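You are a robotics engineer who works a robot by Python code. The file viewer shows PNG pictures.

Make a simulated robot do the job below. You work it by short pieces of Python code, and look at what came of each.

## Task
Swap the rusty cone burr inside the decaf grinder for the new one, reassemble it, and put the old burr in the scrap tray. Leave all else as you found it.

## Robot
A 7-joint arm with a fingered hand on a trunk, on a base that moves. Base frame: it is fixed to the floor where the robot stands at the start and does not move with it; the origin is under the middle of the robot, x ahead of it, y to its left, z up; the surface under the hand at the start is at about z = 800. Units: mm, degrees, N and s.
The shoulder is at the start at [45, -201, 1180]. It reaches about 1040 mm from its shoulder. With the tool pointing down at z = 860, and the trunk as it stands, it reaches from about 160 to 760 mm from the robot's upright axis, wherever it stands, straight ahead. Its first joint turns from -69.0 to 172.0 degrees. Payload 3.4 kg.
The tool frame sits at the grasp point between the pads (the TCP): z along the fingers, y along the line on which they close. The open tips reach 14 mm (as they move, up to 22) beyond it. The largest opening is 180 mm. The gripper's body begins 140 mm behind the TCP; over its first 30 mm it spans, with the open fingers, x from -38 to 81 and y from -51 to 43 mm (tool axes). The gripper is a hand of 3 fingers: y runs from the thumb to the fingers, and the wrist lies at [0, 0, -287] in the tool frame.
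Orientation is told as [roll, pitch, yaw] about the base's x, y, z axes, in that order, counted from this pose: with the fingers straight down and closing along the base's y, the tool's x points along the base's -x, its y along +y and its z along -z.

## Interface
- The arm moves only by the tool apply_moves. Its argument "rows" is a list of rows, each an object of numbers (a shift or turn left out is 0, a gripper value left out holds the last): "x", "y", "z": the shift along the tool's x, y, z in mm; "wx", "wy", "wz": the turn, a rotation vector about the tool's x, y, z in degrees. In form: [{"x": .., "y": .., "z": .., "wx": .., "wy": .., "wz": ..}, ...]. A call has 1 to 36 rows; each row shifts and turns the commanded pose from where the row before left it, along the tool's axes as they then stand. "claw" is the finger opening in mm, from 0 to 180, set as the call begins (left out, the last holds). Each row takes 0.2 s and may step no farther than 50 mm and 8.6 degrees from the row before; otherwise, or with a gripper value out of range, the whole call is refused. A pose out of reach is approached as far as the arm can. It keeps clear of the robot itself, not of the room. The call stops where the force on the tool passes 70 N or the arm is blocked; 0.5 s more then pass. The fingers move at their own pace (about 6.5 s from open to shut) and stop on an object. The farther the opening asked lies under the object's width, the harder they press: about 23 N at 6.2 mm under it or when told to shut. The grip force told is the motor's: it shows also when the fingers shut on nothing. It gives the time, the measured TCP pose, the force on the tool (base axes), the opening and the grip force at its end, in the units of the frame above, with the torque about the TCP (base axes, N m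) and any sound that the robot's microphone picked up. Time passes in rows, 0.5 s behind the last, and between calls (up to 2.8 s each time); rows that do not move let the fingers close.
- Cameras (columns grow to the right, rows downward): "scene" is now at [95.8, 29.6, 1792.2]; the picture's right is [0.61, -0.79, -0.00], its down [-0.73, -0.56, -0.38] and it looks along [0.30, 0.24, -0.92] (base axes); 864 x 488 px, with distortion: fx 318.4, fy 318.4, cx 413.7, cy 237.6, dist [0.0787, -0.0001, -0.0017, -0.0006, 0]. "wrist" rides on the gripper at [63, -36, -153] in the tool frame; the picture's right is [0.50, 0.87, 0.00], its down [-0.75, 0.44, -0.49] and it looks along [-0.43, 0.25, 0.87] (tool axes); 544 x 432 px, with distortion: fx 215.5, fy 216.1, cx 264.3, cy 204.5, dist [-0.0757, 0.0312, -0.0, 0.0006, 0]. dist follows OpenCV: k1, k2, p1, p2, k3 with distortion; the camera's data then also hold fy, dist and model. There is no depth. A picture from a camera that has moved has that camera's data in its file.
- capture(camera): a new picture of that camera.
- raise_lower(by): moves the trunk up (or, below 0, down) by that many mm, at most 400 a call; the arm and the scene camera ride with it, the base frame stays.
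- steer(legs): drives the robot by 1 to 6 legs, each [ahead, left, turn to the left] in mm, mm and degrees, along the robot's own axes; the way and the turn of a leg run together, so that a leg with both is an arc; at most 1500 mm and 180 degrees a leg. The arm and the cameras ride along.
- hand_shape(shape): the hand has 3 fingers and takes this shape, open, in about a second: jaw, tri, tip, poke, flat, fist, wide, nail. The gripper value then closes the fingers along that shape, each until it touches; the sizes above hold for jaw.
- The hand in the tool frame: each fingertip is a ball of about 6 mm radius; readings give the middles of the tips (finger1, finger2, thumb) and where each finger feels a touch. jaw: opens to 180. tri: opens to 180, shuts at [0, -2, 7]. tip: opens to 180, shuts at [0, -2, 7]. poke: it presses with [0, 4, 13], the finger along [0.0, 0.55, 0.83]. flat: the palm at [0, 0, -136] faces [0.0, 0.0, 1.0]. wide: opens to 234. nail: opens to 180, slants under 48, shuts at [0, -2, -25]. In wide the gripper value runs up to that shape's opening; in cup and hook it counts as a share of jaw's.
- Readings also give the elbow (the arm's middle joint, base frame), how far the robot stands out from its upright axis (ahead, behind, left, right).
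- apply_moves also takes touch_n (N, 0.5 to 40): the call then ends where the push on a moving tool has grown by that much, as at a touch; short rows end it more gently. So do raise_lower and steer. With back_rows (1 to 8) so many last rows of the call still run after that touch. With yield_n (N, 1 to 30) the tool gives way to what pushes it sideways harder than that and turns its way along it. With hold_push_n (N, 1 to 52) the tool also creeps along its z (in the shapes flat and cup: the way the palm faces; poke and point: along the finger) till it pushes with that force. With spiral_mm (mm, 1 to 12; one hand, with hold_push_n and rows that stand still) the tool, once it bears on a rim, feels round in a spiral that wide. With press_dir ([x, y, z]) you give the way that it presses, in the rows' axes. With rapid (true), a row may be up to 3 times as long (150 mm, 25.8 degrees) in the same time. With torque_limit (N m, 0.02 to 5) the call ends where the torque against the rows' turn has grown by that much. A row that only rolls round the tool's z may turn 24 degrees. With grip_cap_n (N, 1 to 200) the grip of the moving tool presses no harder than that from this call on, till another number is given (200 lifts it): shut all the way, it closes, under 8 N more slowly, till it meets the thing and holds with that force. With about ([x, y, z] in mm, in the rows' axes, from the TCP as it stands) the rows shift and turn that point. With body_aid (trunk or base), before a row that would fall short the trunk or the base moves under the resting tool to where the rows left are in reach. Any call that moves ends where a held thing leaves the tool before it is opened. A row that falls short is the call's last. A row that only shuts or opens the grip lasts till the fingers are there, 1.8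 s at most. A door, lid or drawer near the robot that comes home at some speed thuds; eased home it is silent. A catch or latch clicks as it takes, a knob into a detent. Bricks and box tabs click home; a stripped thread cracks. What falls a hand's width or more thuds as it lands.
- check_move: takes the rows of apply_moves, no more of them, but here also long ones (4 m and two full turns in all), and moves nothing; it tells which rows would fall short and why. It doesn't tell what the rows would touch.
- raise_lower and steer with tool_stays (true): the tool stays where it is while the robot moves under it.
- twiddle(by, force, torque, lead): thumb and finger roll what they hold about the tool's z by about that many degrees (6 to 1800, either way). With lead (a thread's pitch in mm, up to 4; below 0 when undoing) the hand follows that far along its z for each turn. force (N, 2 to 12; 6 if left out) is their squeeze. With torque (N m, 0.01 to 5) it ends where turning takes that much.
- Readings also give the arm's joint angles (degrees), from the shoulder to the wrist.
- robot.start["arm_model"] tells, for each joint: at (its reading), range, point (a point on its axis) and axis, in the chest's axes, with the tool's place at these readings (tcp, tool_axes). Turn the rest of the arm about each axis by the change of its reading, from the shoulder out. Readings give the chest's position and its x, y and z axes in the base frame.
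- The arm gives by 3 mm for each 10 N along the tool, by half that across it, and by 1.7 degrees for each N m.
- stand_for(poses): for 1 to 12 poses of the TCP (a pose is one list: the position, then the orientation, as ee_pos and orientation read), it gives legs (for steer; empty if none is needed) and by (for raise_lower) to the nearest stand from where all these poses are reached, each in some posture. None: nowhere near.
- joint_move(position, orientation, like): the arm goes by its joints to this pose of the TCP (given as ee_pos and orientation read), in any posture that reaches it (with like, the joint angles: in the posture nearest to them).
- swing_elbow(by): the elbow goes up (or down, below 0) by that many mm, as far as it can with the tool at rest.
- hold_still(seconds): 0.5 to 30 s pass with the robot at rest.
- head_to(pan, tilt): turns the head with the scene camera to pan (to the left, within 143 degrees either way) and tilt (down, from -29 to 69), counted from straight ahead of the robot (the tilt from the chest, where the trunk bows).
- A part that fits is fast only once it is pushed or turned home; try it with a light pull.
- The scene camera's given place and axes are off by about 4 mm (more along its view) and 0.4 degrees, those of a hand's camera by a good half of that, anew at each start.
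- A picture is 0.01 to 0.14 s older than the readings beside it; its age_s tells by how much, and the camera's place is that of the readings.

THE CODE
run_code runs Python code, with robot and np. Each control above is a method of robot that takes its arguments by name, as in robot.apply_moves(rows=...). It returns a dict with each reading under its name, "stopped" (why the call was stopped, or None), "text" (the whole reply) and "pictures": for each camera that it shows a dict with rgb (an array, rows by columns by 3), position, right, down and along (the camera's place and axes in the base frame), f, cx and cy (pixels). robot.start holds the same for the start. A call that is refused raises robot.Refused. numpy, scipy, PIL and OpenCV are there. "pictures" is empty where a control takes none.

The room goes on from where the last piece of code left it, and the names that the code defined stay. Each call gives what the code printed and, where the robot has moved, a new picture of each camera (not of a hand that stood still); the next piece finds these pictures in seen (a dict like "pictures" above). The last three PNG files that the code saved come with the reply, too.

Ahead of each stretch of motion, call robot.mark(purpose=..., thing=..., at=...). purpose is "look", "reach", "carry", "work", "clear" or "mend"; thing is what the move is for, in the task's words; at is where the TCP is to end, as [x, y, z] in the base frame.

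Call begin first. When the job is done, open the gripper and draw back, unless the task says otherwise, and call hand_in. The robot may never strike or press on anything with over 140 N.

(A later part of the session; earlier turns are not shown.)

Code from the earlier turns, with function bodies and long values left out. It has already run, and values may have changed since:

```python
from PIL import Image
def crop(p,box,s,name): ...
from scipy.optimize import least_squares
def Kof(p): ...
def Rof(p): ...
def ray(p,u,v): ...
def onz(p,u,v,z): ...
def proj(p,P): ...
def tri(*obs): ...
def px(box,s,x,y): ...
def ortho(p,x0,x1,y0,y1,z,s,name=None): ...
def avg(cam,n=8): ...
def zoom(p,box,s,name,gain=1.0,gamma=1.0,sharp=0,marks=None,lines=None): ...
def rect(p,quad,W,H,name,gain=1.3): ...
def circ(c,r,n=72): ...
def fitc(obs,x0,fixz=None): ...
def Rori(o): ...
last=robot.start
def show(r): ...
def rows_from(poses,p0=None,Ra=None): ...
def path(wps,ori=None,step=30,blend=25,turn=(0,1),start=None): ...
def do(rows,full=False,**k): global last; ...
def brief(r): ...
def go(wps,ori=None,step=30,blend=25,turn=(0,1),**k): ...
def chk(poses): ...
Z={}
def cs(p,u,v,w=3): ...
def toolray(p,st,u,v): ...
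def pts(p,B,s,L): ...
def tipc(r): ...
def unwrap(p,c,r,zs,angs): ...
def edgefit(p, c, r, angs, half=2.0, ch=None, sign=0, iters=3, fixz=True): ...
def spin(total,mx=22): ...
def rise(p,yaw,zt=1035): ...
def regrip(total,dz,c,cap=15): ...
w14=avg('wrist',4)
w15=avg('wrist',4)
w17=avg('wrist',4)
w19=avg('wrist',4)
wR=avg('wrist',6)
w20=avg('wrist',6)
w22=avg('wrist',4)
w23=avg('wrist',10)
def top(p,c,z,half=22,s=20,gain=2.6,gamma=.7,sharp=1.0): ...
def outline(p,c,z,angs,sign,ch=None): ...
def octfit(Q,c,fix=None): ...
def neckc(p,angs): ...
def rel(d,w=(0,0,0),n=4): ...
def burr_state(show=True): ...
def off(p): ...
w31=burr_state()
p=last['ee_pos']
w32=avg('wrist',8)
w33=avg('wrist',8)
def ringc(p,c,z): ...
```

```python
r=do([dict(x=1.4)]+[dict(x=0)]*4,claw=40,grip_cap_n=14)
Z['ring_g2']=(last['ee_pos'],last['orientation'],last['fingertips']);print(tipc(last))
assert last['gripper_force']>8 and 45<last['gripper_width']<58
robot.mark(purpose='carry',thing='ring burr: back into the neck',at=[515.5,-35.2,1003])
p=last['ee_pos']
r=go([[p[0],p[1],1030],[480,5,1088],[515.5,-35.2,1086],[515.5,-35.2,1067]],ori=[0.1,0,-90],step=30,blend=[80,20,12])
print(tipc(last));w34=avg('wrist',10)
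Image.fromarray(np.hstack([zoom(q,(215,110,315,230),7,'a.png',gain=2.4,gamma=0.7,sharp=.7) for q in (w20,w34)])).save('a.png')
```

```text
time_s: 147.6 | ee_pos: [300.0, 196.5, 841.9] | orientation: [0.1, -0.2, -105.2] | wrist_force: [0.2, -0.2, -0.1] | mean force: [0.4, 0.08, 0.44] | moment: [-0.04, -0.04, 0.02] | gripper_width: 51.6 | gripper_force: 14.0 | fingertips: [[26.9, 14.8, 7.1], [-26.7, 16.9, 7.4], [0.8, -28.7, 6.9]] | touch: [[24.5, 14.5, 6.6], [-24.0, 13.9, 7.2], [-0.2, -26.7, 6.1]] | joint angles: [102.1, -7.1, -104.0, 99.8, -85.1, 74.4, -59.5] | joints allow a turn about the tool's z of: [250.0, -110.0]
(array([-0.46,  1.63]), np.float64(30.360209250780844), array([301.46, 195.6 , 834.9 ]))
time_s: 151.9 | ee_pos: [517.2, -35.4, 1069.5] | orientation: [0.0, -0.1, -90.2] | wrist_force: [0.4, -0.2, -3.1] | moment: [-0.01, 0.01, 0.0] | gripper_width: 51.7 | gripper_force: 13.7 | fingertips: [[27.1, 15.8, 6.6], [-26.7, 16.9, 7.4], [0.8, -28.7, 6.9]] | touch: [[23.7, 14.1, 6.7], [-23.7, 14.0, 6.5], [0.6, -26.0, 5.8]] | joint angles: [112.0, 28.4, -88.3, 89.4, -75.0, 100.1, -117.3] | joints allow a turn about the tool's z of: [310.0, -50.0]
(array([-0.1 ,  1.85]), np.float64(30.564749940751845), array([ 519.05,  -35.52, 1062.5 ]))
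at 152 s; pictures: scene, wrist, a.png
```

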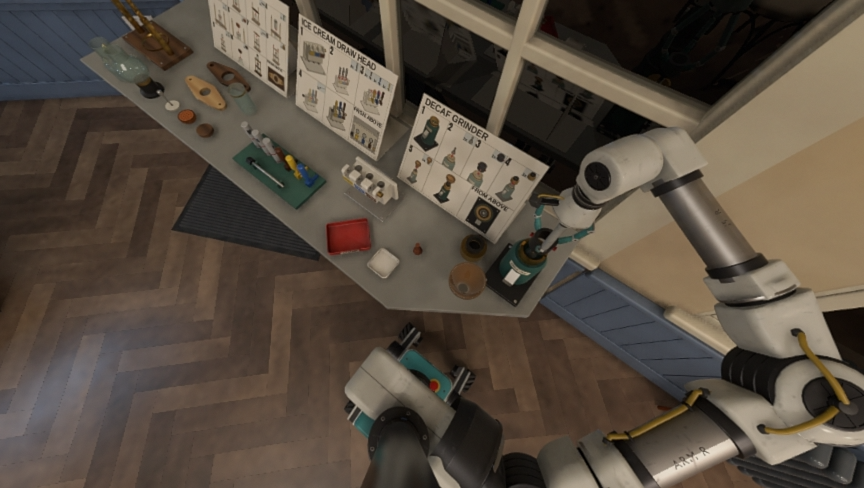

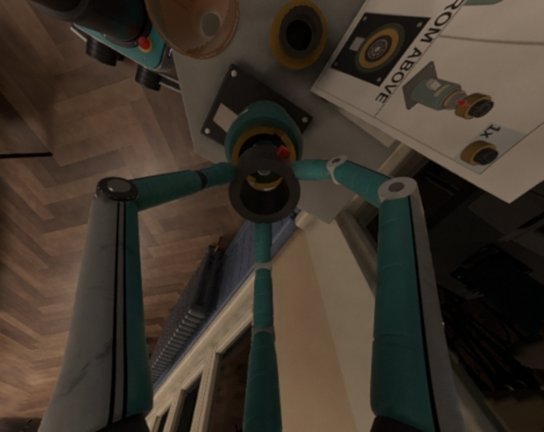

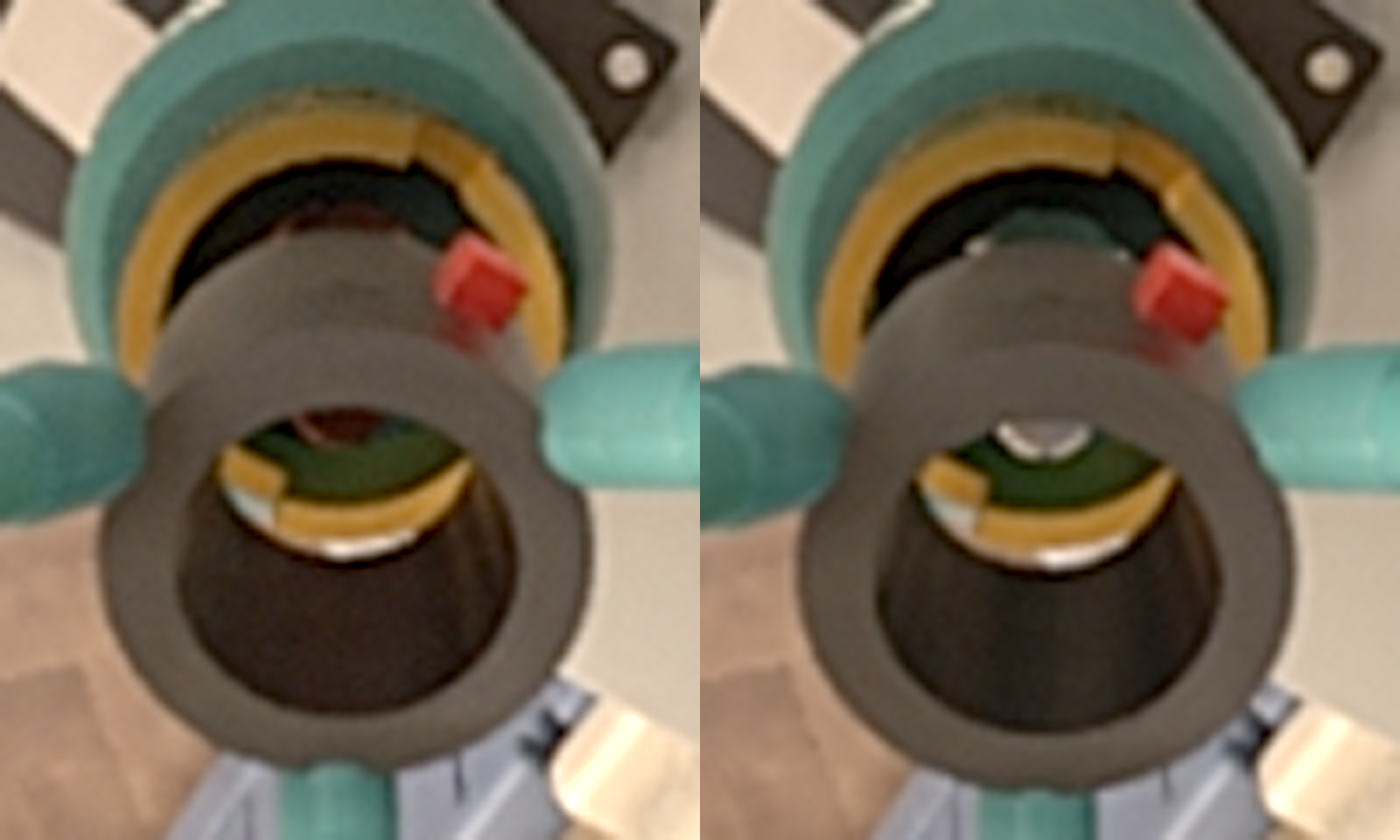

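```python
r=do(path([[514.8,-34.4,1034]],ori=[0.1,0.1,-90],step=10,start=dict(ee_pos=[516.8,-35.4,1068.5],orientation=[0,-0.1,-90.2])))
print(tipc(last));w35=avg('wrist',10)
zoom(w35,(215,115,315,225),10,'a.png',gain=2.4,gamma=0.7,sharp=.7)
def neck_outer(p):
    a,ra,ea,o=edgefit(p,[515.5,-36.2,990.5],35.3,np.r_[np.arange(50,76,2.),np.arange(104,195,2.)],half=2.0,ch=[1,0,-1],sign=-1,iters=2)
    Q=np.array([onz(*q,990.5)[:2] for q in o]);f=least_squares(lambda x:np.linalg.norm(Q-x,axis=1)-35.3,a[:2],loss='soft_l1',f_scale=.2);return f.x,ra,ea
print('ref',neck_outer(w19),ringc(w19,[515.5,-35.5],1004))
print('ref',neck_outer(wR),ringc(wR,[515.5,-35.5],1004))
print('now',neck_outer(w35),ringc(w35,[515.5,-35.5],last['ee_pos'][2]+2.1))
```

```text
time_s: 153.5 | ee_pos: [515.1, -33.8, 1034.5] | orientation: [0.0, -0.1, -89.9] | wrist_force: [-1.2, 0.2, -3.6] | moment: [-0.05, -0.04, -0.02] | gripper_width: 51.5 | gripper_force: 14.0 | fingertips: [[26.7, 15.9, 7.0], [-26.7, 16.9, 7.4], [0.8, -28.7, 6.9]] | touch: [[24.0, 14.4, 7.1], [-24.2, 13.8, 6.8], [0.0, -25.0, 5.4]] | joint angles: [109.2, 29.0, -89.2, 91.7, -77.3, 97.5, -116.6] | joints allow a turn about the tool's z of: [310.0, -50.0]
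(array([-0.27,  1.74]), np.float64(30.463198881663857), array([ 516.84,  -34.08, 1027.5 ]))
ref (array([514.73, -35.55]), np.float64(34.268148871803234), 0.6074856643746566) (array([ 514.64,  -35.29, 1004.  ]), np.float64(19.32446525616723), 0.0818340416378127)
ref (array([516.46, -37.92]), np.float64(35.77322291196045), 0.547240641891871) (array([ 516.69,  -37.97, 1004.  ]), np.float64(19.46017496882847), 0.07757972733601677)
now (array([515.53, -35.77]), np.float64(35.246517019569815), 0.32366527916279825) (array([ 514.89,  -34.09, 1036.6 ]), np.float64(19.135060933281), 0.08299685886416285)
at 154 s; pictures: scene, wrist, a.png
```

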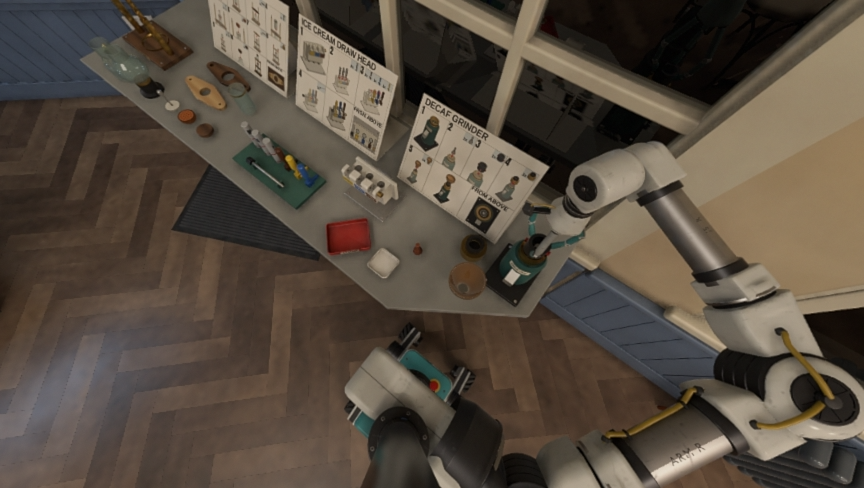

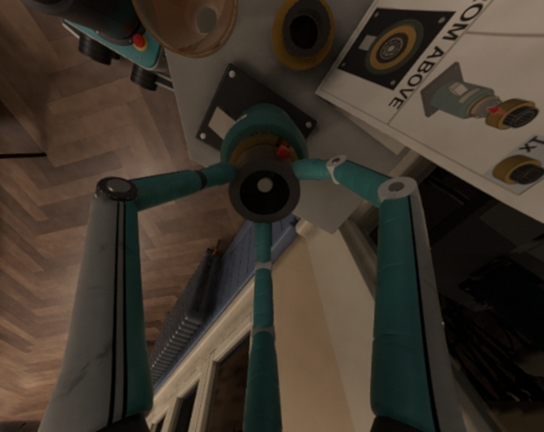

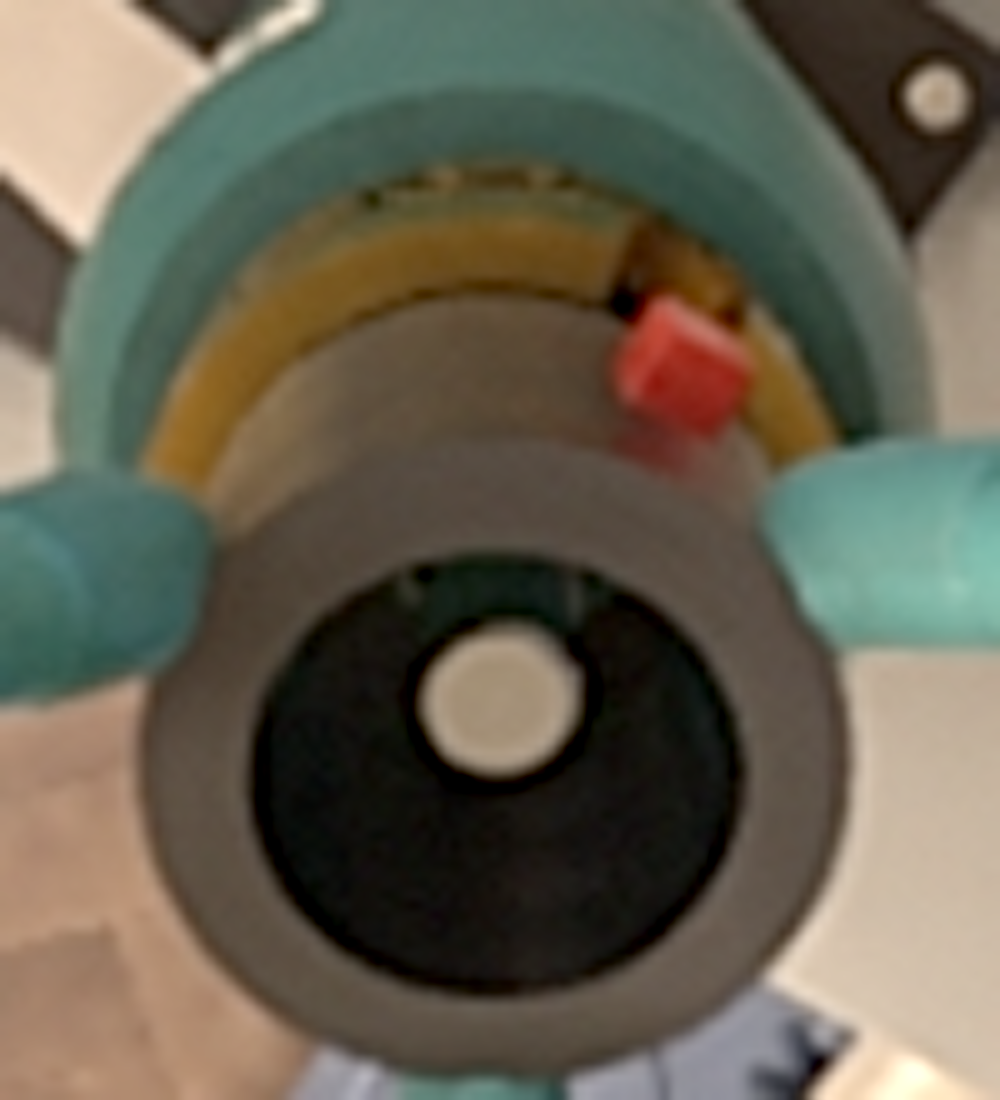

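```python
robot.mark(purpose='work',thing='ring burr: seat its tabs in the slots',at=[515.5,-34.7,1002])
r=do(rel([0.4,-0.9,-1.5],n=2)+rel([0,0,-36],n=17),touch_n=5)
print(tipc(last));w36=avg('wrist',8)
Image.fromarray(np.hstack([zoom(q,(215,115,315,230),7,'a.png',gain=2.4,gamma=0.7,sharp=.7) for q in (wR,w36)])).save('a.png')
```

```text
time_s: 157.8 | ee_pos: [515.1, -34.2, 1002.2] | orientation: [0.0, 0.0, -89.8] | wrist_force: [0.2, -1.3, -2.3] | moment: [0.01, -0.08, -0.01] | gripper_width: 51.8 | gripper_force: 13.6 | fingertips: [[26.2, 16.1, 6.7], [-28.1, 14.8, 6.1], [0.8, -28.7, 6.9]] | touch: [[24.0, 13.5, 7.5], [-24.9, 14.5, 5.6], [-0.4, -25.6, 6.0]] | joint angles: [106.5, 29.6, -90.1, 93.3, -79.7, 95.2, -116.1] | joints allow a turn about the tool's z of: [310.0, -50.0] | stopped in row 19: the force on the tool changed by as much as was asked; the commanded pose now lies on the row's line, as far along as the tool got
(array([-0.62,  1.71]), np.float64(30.439262018237827), array([516.81, -34.81, 995.2 ]))
at 158 s; pictures: scene, wrist, a.png
```

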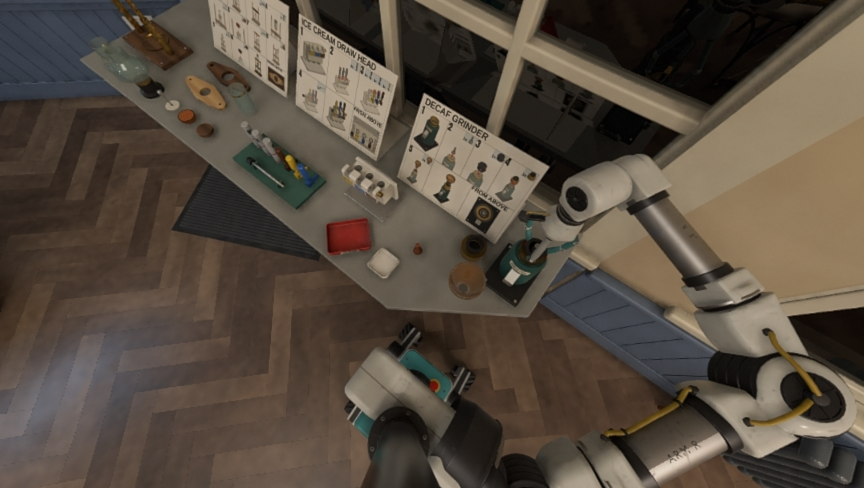

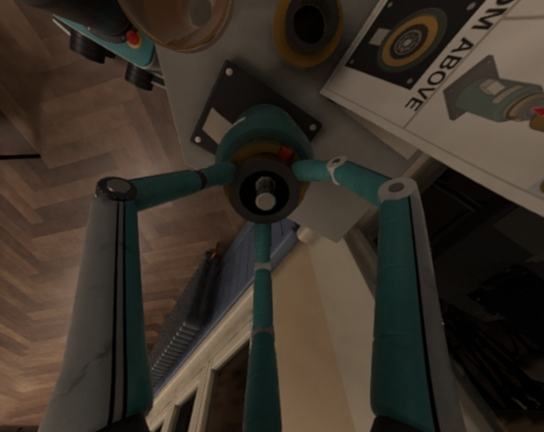

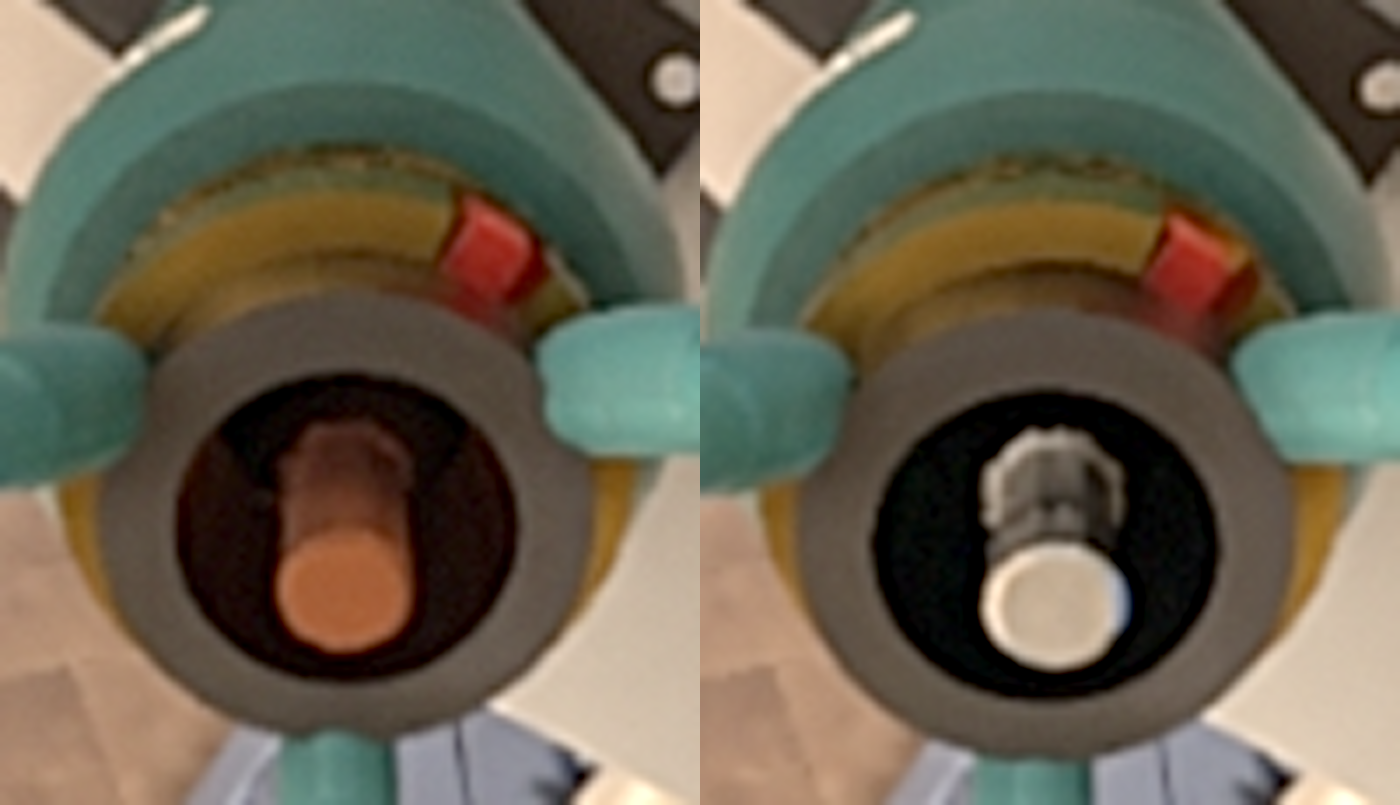

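```python
robot.mark(purpose='clear',thing='ring burr',at=[515.1,-34.2,1045])
r=do([dict(x=0)]*2,claw=78)
w37=avg('wrist',6)
robot.mark(purpose='reach',thing='collar',at=[490.7,109.6,865])
r=go([[515.1,-34.2,1062],[490.7,109.6,1062],[490.7,109.6,865.5]],ori=[0,0,-90],step=30,blend=[15,35])
w38=avg('wrist',6)
Image.fromarray(np.hstack([zoom(q,(215,115,315,230),7,'a.png',gain=2.4,gamma=0.7,sharp=.7) for q in (w19,w37)])).save('a.png')
Image.fromarray(np.hstack([zoom(q,(215,115,315,230),7,'b.png',gain=2.4,gamma=0.7,sharp=.7) for q in (w17,w38)])).save('b.png')
def holec(p,c,z): return edgefit(p,[c[0],c[1],z],20,np.arange(0,360,3),half=3,sign=1)[:3]
print(holec(w17,[491,109],868),holec(w38,[491,109],868));print(ringc(w37,[515.5,-35.5],1004))
```

```text
time_s: 159.4 | ee_pos: [514.3, -34.3, 1002.3] | orientation: [0.0, 0.0, -89.8] | wrist_force: [-0.9, -0.8, 0.0] | mean force: [0.12, -0.12, -0.13] | moment: [0.02, -0.01, -0.02] | gripper_width: 77.9 | gripper_force: 0.0 | fingertips: [[40.3, 23.0, 7.3], [-39.4, 22.9, 7.5], [0.1, -45.1, 6.6]] | joint angles: [106.5, 29.5, -90.1, 93.3, -79.6, 95.2, -116.1] | joints allow a turn about the tool's z of: [310.0, -50.0]
time_s: 163.0 | ee_pos: [489.6, 109.8, 865.2] | orientation: [0.1, 0.1, -90.0] | wrist_force: [0.8, 0.0, -0.5] | moment: [0.02, 0.02, 0.03] | gripper_width: 77.6 | gripper_force: 0.0 | fingertips: [[39.6, 23.5, 6.8], [-39.4, 22.9, 7.5], [0.1, -45.1, 6.6]] | joint angles: [97.0, 10.3, -97.5, 85.8, -87.3, 83.1, -104.7] | joints allow a turn about the tool's z of: [280.0, -60.0]
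(array([490.94, 107.4 , 868.  ]), np.float64(19.665113094351074), 0.8383304955691611) (array([490.06, 107.11, 868.  ]), np.float64(19.769426854771176), 0.9049576234435391)
(array([ 515.44,  -38.19, 1004.  ]), np.float64(19.3975144553383), 0.06678935223653243)
at 163 s; pictures: scene, wrist, a.png, b.png
```

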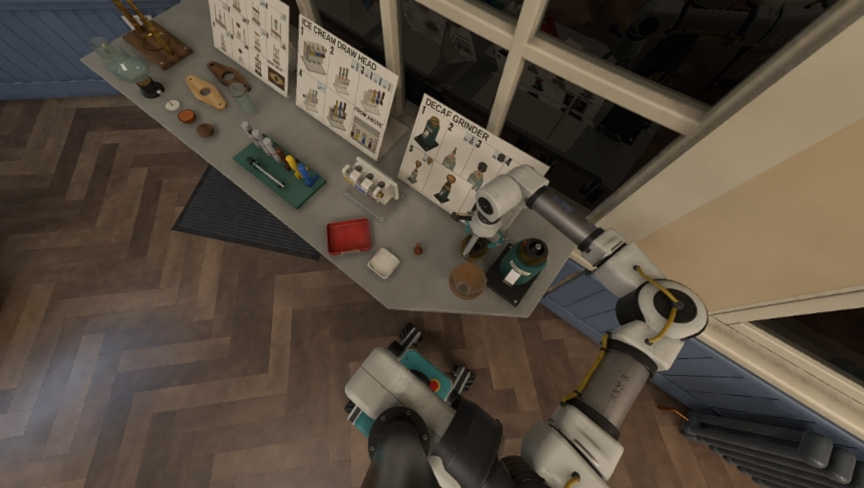

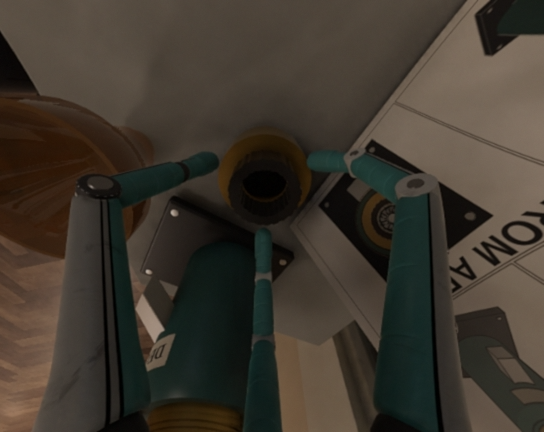

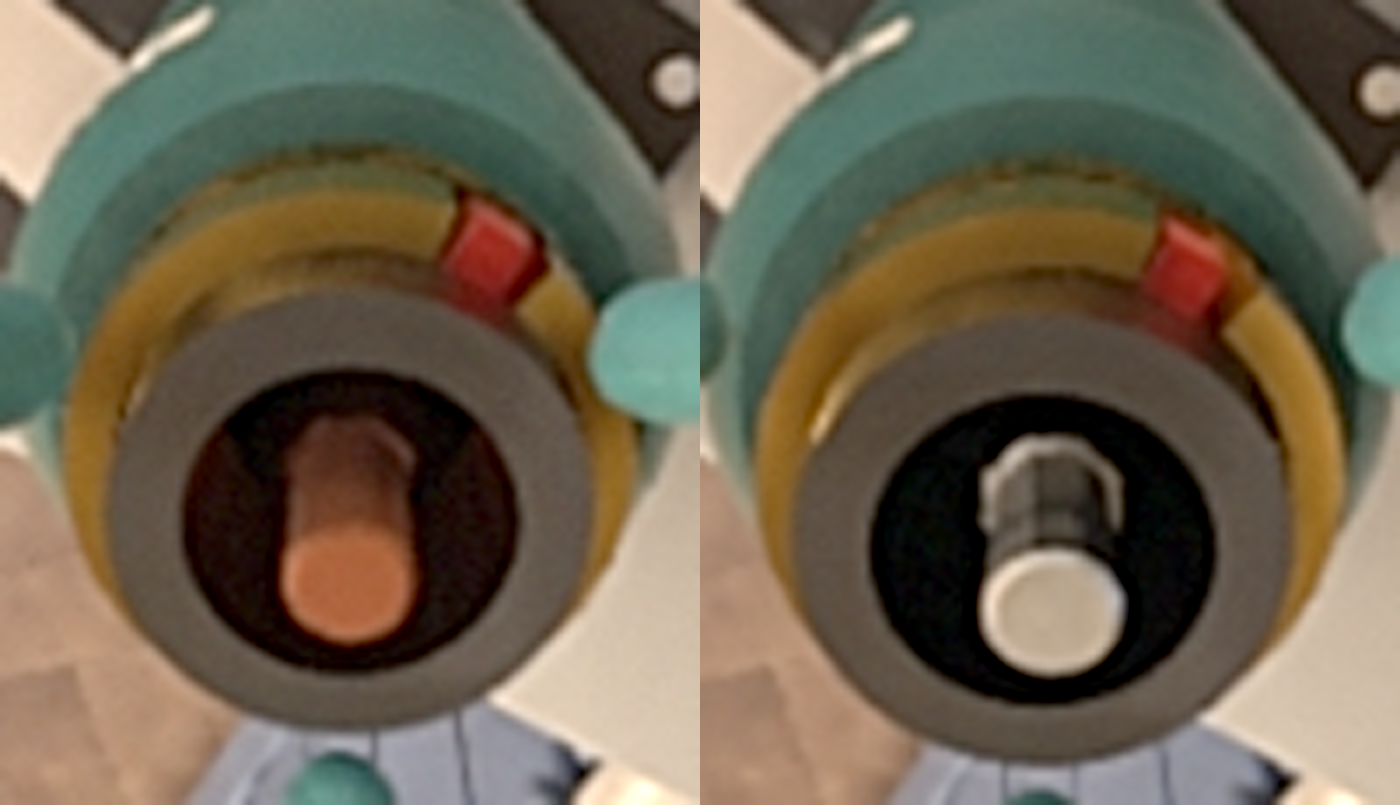

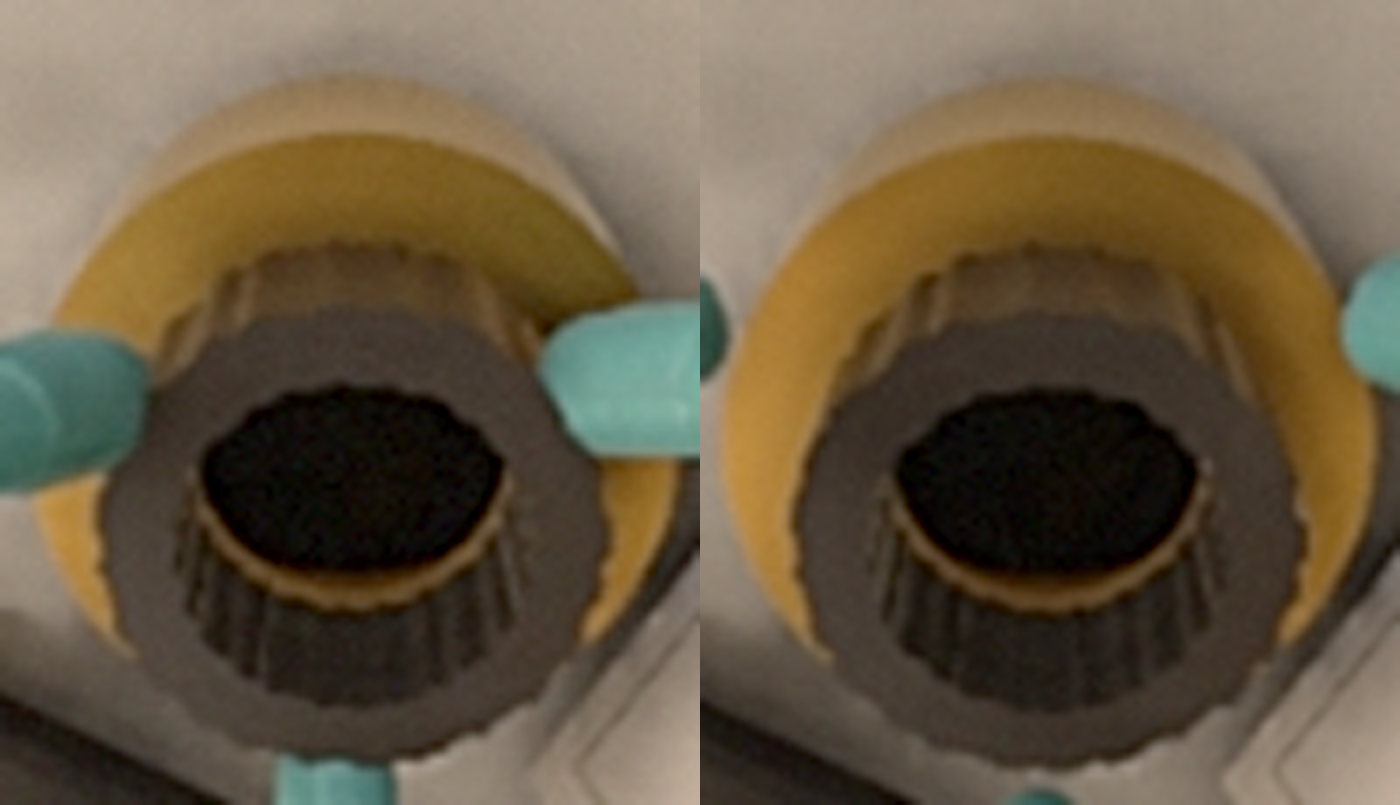

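```python
r=do([dict(x=0)]*4,claw=40,grip_cap_n=15)
Z['collar_g2']=(last['ee_pos'],last['orientation'],last['fingertips']);c,rad,ax=tipc(last);print(c,rad,ax)
assert last['gripper_force']>8 and 45<last['gripper_width']<60
AX=np.array([516.5,-34.4]);t=AX-(Rori([0,0,-52])@np.r_[c,0])[:2];print(t)
robot.mark(purpose='carry',thing='collar: back onto the neck',at=[float(t[0]),float(t[1]),1040])
p=last['ee_pos']
r=go([[p[0],p[1],1110],[t[0],t[1],1108],[t[0],t[1],1075]],ori=[0,0,-52],step=28,blend=[55,14],turn=(0.3,0.95))
print(tipc(last));w39=avg('wrist',8)
Image.fromarray(np.hstack([zoom(q,(210,95,330,235),6,'a.png',gain=2.4,gamma=0.7,sharp=.7) for q in (w15,w39)])).save('a.png')
```

```text
time_s: 164.5 | ee_pos: [489.7, 109.7, 864.9] | orientation: [0.2, 0.1, -90.0] | wrist_force: [-0.3, 0.7, 0.9] | mean force: [0.16, -0.01, 0.15] | moment: [-0.03, -0.04, 0.01] | gripper_width: 51.8 | gripper_force: 14.7 | fingertips: [[27.3, 16.2, 7.5], [-27.7, 17.5, 7.6], [-0.1, -30.6, 5.6]] | touch: [[25.0, 15.2, 7.1], [-26.4, 14.9, 6.9], [0.3, -26.2, 6.2]] | joint angles: [97.0, 10.3, -97.5, 85.9, -87.4, 83.0, -104.7] | joints allow a turn about the tool's z of: [280.0, -60.0]
[-0.57  1.1 ] 31.700995622721525 [490.82 109.14 857.9 ]
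[515.28 -34.62]
time_s: 168.4 | ee_pos: [519.6, -35.4, 1075.6] | orientation: [-0.2, 0.0, -51.9] | wrist_force: [0.6, -0.2, -2.0] | moment: [-0.04, 0.01, -0.01] | gripper_width: 51.8 | gripper_force: 15.4 | fingertips: [[27.3, 16.2, 7.5], [-27.7, 17.5, 7.6], [-0.1, -30.6, 5.6]] | touch: [[24.8, 15.6, 6.6], [-25.5, 14.9, 7.3], [-0.4, -25.5, 6.2]] | joint angles: [108.8, 27.6, -83.0, 87.9, -77.8, 104.0, -155.6] | joints allow a turn about the tool's z of: [350.0, -10.0]
(array([-0.57,  1.1 ]), np.float64(31.700995622721525), array([ 520.8 ,  -35.19, 1068.6 ]))
at 168 s; pictures: scene, wrist, a.png
```

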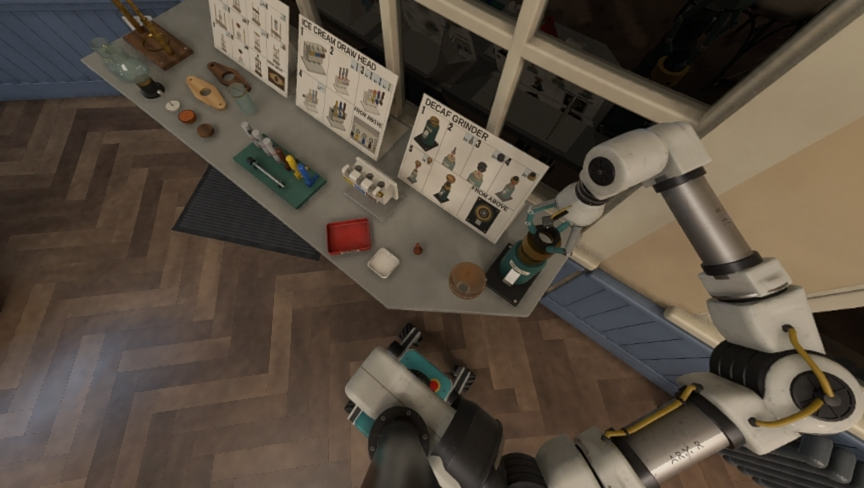

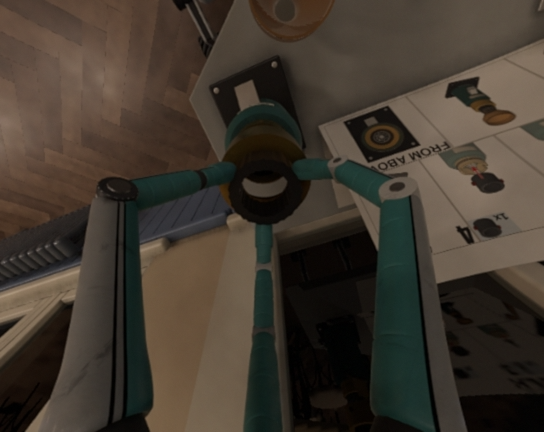

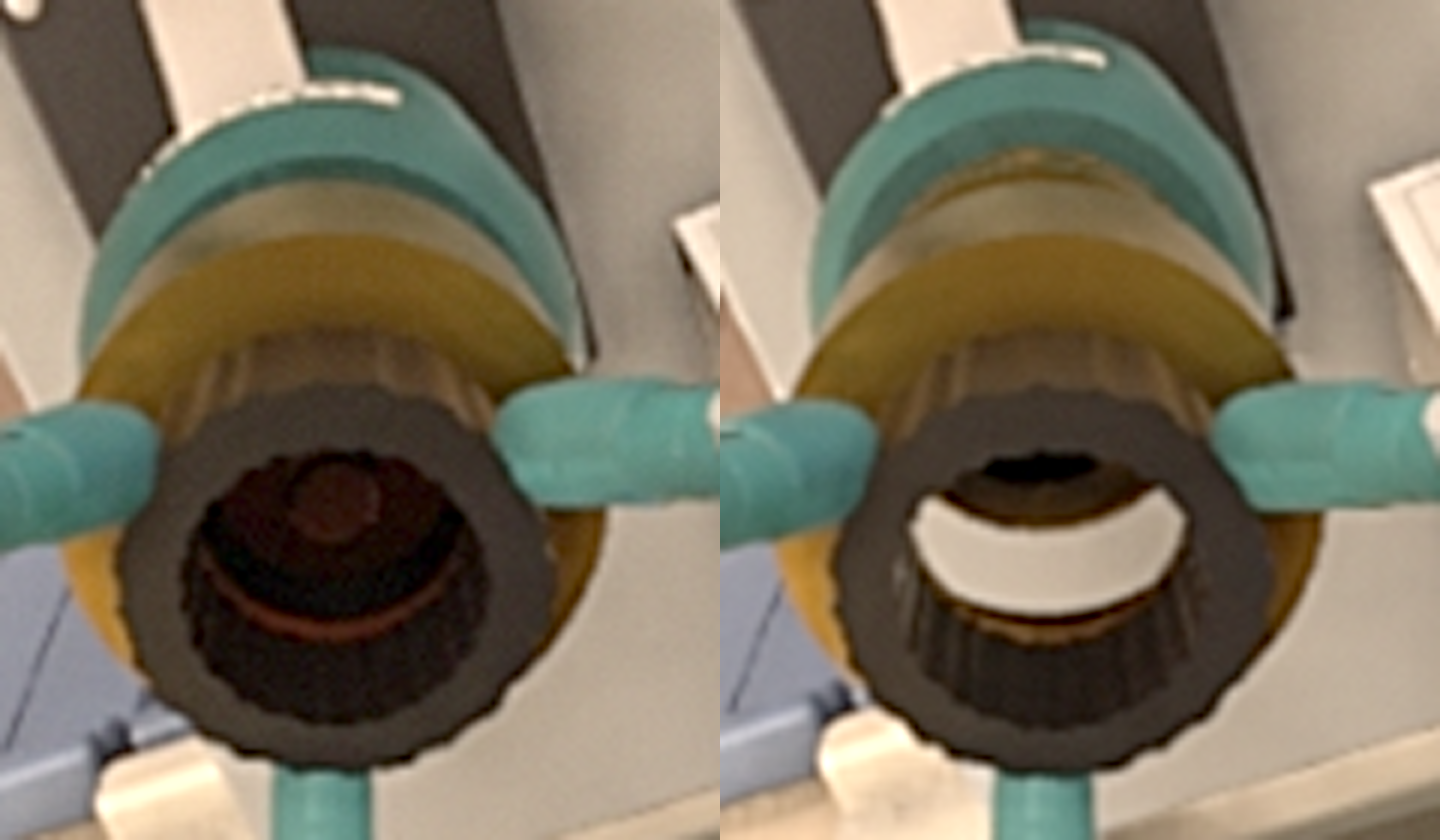

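```python
r=do(rel([-3.6,0.2,-18.5],n=5))
print(tipc(last));w40=avg('wrist',8)
def bodyc(p,yaw):
    a,ra,ea,o=edgefit(p,[516,-35.5,971],44,210+yaw+np.arange(-52,52,2.),half=1.8,ch=[0,1,1],sign=1,iters=2)
    Q=np.array([onz(*q,971)[:2] for q in o]);f=least_squares(lambda x:np.linalg.norm(Q-x,axis=1)-44,a[:2],loss='soft_l1',f_scale=.2);return f.x,round(ra,2),round(ea,2)
def brassc(p,yaw,z):
    a,ra,ea,o=edgefit(p,[516,-35.5,z],41,210+yaw+np.arange(-52,52,2.),half=2.5,ch=[0,0,1],sign=1,iters=2)
    Q=np.array([onz(*q,z)[:2] for q in o]);f=least_squares(lambda x:np.linalg.norm(Q-x,axis=1)-41,a[:2],loss='soft_l1',f_scale=.2);return f.x,round(ra,2),round(ea,2)
print('ref',bodyc(w15,-52),brassc(w15,-52,1047-25.5))
print('now',bodyc(w40,-52),brassc(w40,-52,last['ee_pos'][2]-25))
Image.fromarray(np.hstack([zoom(q,(210,95,330,235),6,'a.png',gain=2.4,gamma=0.7,sharp=.7) for q in (w15,w40)])).save('a.png')
```

```text
time_s: 169.8 | ee_pos: [513.4, -35.2, 1056.9] | orientation: [-0.2, 0.1, -51.9] | wrist_force: [-0.6, -0.2, -2.0] | moment: [-0.01, 0.01, 0.01] | gripper_width: 52.5 | gripper_force: 14.9 | fingertips: [[27.3, 16.0, 7.8], [-28.4, 14.7, 7.5], [-0.1, -30.6, 5.6]] | touch: [[23.6, 15.3, 6.8], [-25.4, 13.8, 6.9], [0.2, -25.8, 6.1]] | joint angles: [108.3, 28.7, -84.7, 90.5, -77.9, 101.7, -154.5] | joints allow a turn about the tool's z of: [350.0, -10.0]
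(array([-0.21,  0.82]), np.float64(31.420763656050067), array([ 514.15,  -34.87, 1049.9 ]))
ref (array([518.12, -36.21]), np.float64(44.25), 0.83) (array([517.65, -37.26]), np.float64(41.67), 0.26)
now (array([516.95, -36.46]), np.float64(40.29), 0.12) (array([515.38, -36.99]), np.float64(41.47), 0.4)
at 170 s; pictures: scene, wrist, a.png
```

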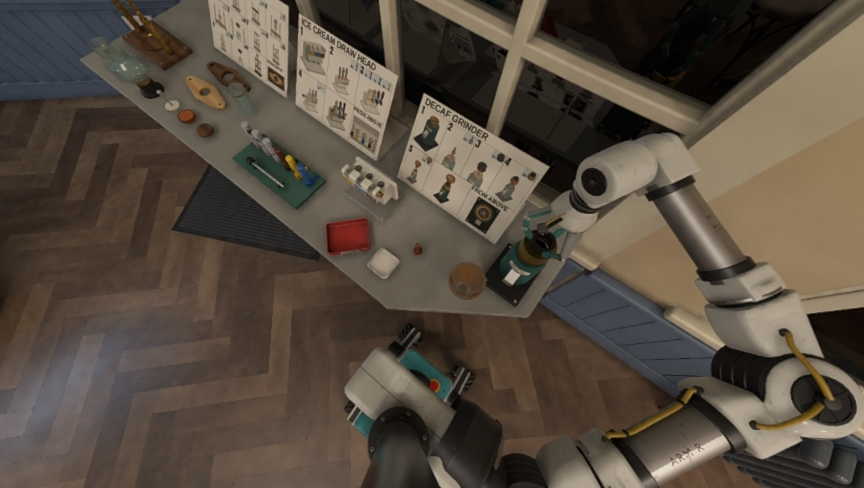

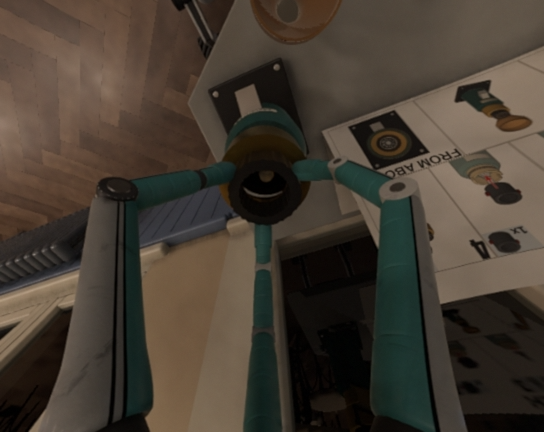

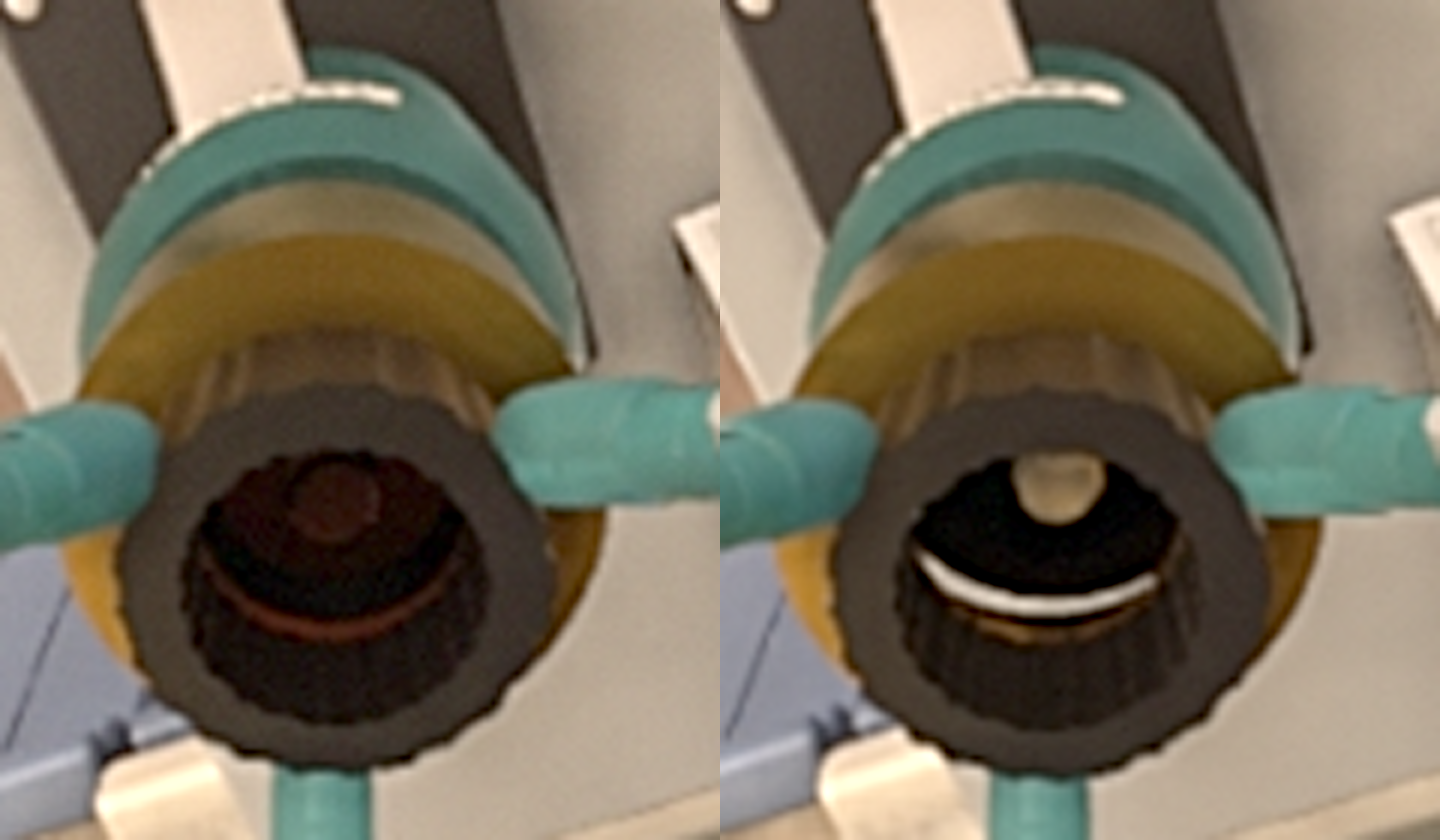

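```python
r=do(rel([1.4,0.6,-1.5],n=2)+rel([0,0,-22],n=12),touch_n=4)
print(tipc(last));w41=avg('wrist',8)
Image.fromarray(np.hstack([zoom(q,(210,95,330,235),6,'a.png',gain=2.4,gamma=0.7,sharp=.7) for q in (w14,w41)])).save('a.png')
```

```text
time_s: 173.1 | ee_pos: [515.7, -34.7, 1038.6] | orientation: [-0.2, 0.1, -51.9] | wrist_force: [-1.5, -0.5, -1.9] | moment: [0.03, 0.03, -0.02] | gripper_width: 52.9 | gripper_force: 14.6 | fingertips: [[27.8, 14.7, 7.1], [-27.8, 16.2, 6.6], [-0.4, -30.7, 6.4]] | touch: [[25.4, 14.6, 7.1], [-25.2, 14.0, 5.9], [0.7, -27.0, 6.3]] | joint angles: [106.7, 28.8, -85.2, 91.1, -79.2, 100.4, -154.5] | joints allow a turn about the tool's z of: [350.0, -10.0] | stopped in row 14: the force on the tool changed by as much as was asked; the commanded pose now lies on the row's line, as far along as the tool got
(array([-0.4 ,  0.76]), np.float64(31.455928028409758), array([ 516.51,  -34.55, 1031.6 ]))
at 173 s; pictures: scene, wrist, a.png
```

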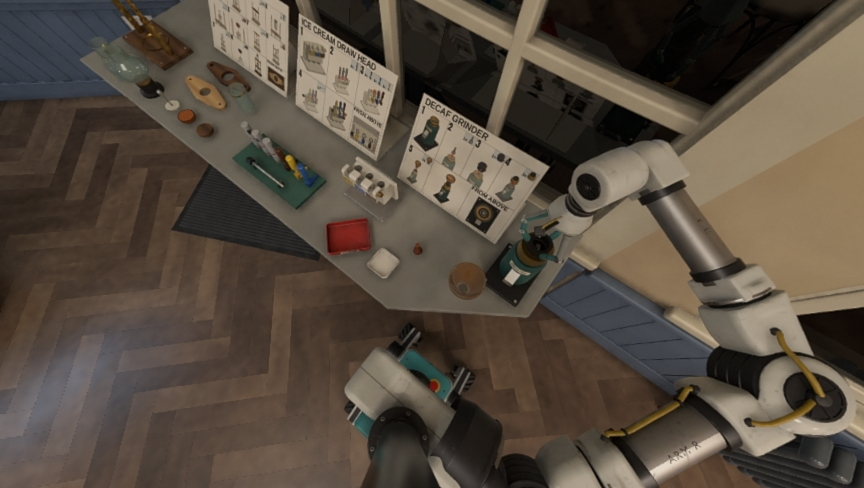

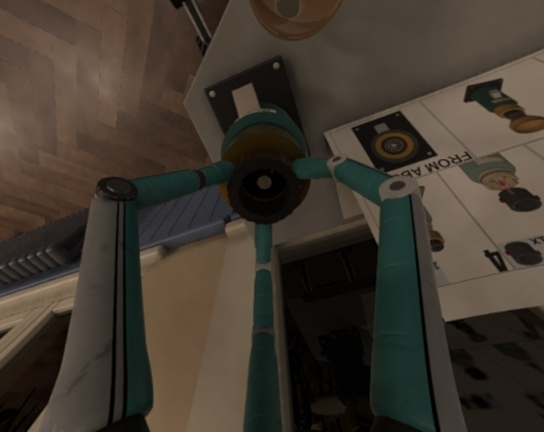

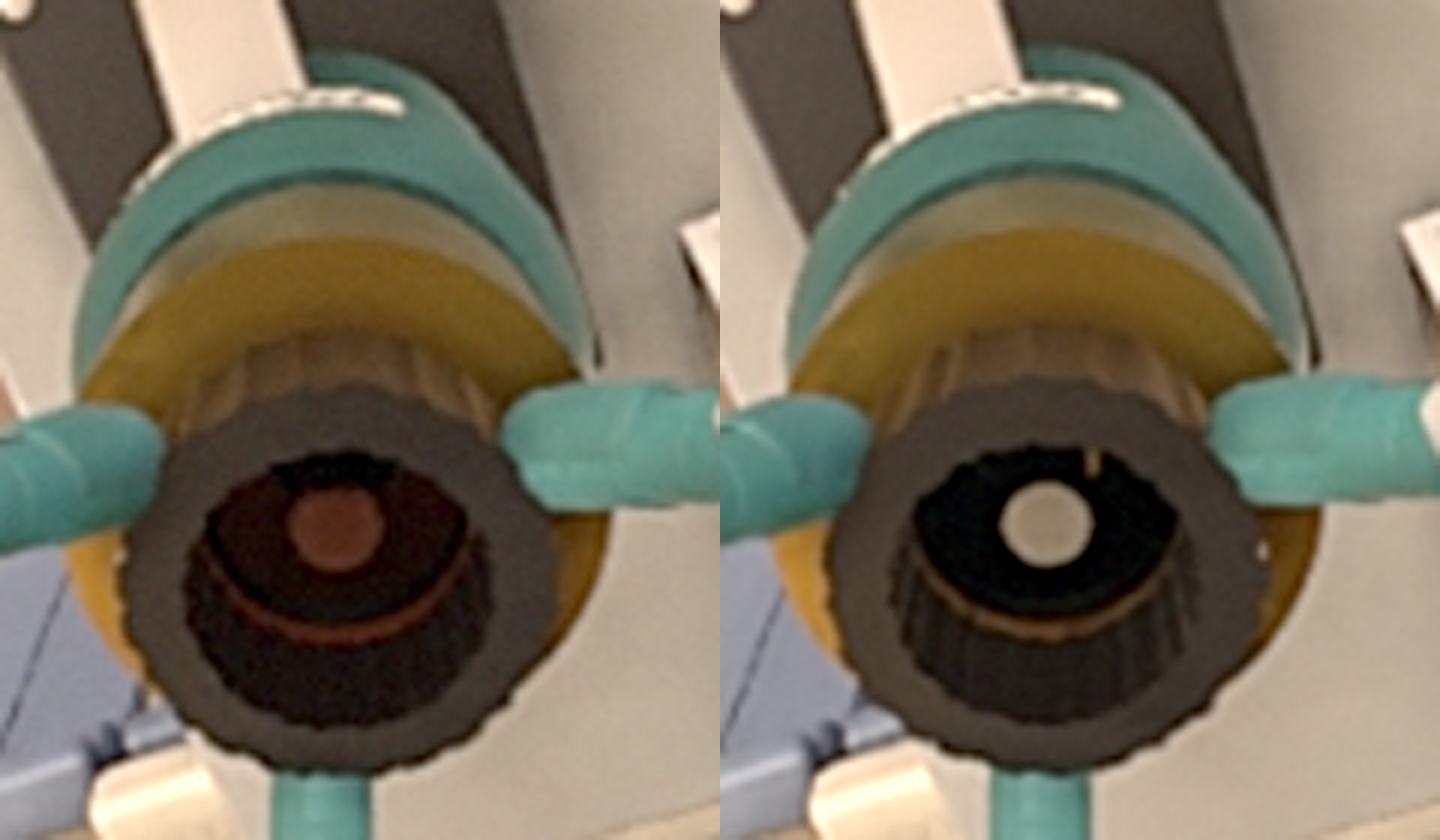

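```python
c,_,_=tipc(last)
robot.mark(purpose='work',thing='collar: screw it on',at=[516,-34.6,1037])
r=do(spin(340,18),about=[float(c[0]),float(c[1]),0],torque_limit=0.35,hold_push_n=4)
print(tipc(last));w42=avg('wrist',6);rise(w41,-52);rise(w42,-32)
zoom(w42,(210,95,330,235),6,'a.png',gain=2.4,gamma=0.7,sharp=.7);screwed=340
```

```text
time_s: 177.9 | ee_pos: [515.1, -34.5, 1036.1] | orientation: [0.3, 0.0, -31.9] | wrist_force: [-1.3, 1.4, 0.6] | moment: [0.0, -0.02, 0.04] | gripper_width: 53.2 | gripper_force: 14.6 | fingertips: [[27.3, 15.0, 5.6], [-28.1, 14.4, 5.6], [0.0, -31.0, 5.8]] | touch: [[24.3, 14.0, 5.7], [-25.6, 14.0, 5.5], [0.5, -27.8, 6.3]] | joint angles: [135.6, 23.5, -126.7, 93.5, -52.6, 73.7, 174.2] | joints allow a turn about the tool's z of: [10.0, -350.0]
(array([-0.24,  0.25]), np.float64(31.246410551633296), array([ 515.46,  -34.39, 1029.1 ]))
[ 518.26  -36.93 1035.  ] 19.49 [ 516.61  -36.7  1020.  ] 6.26 fw -1.61 lf -0.41
[ 519.09  -35.35 1035.  ] 20.66 [ 516.69  -34.97 1020.  ] 6.32 fw -2.41 lf 0.30
at 178 s; pictures: scene, wrist, a.png
```

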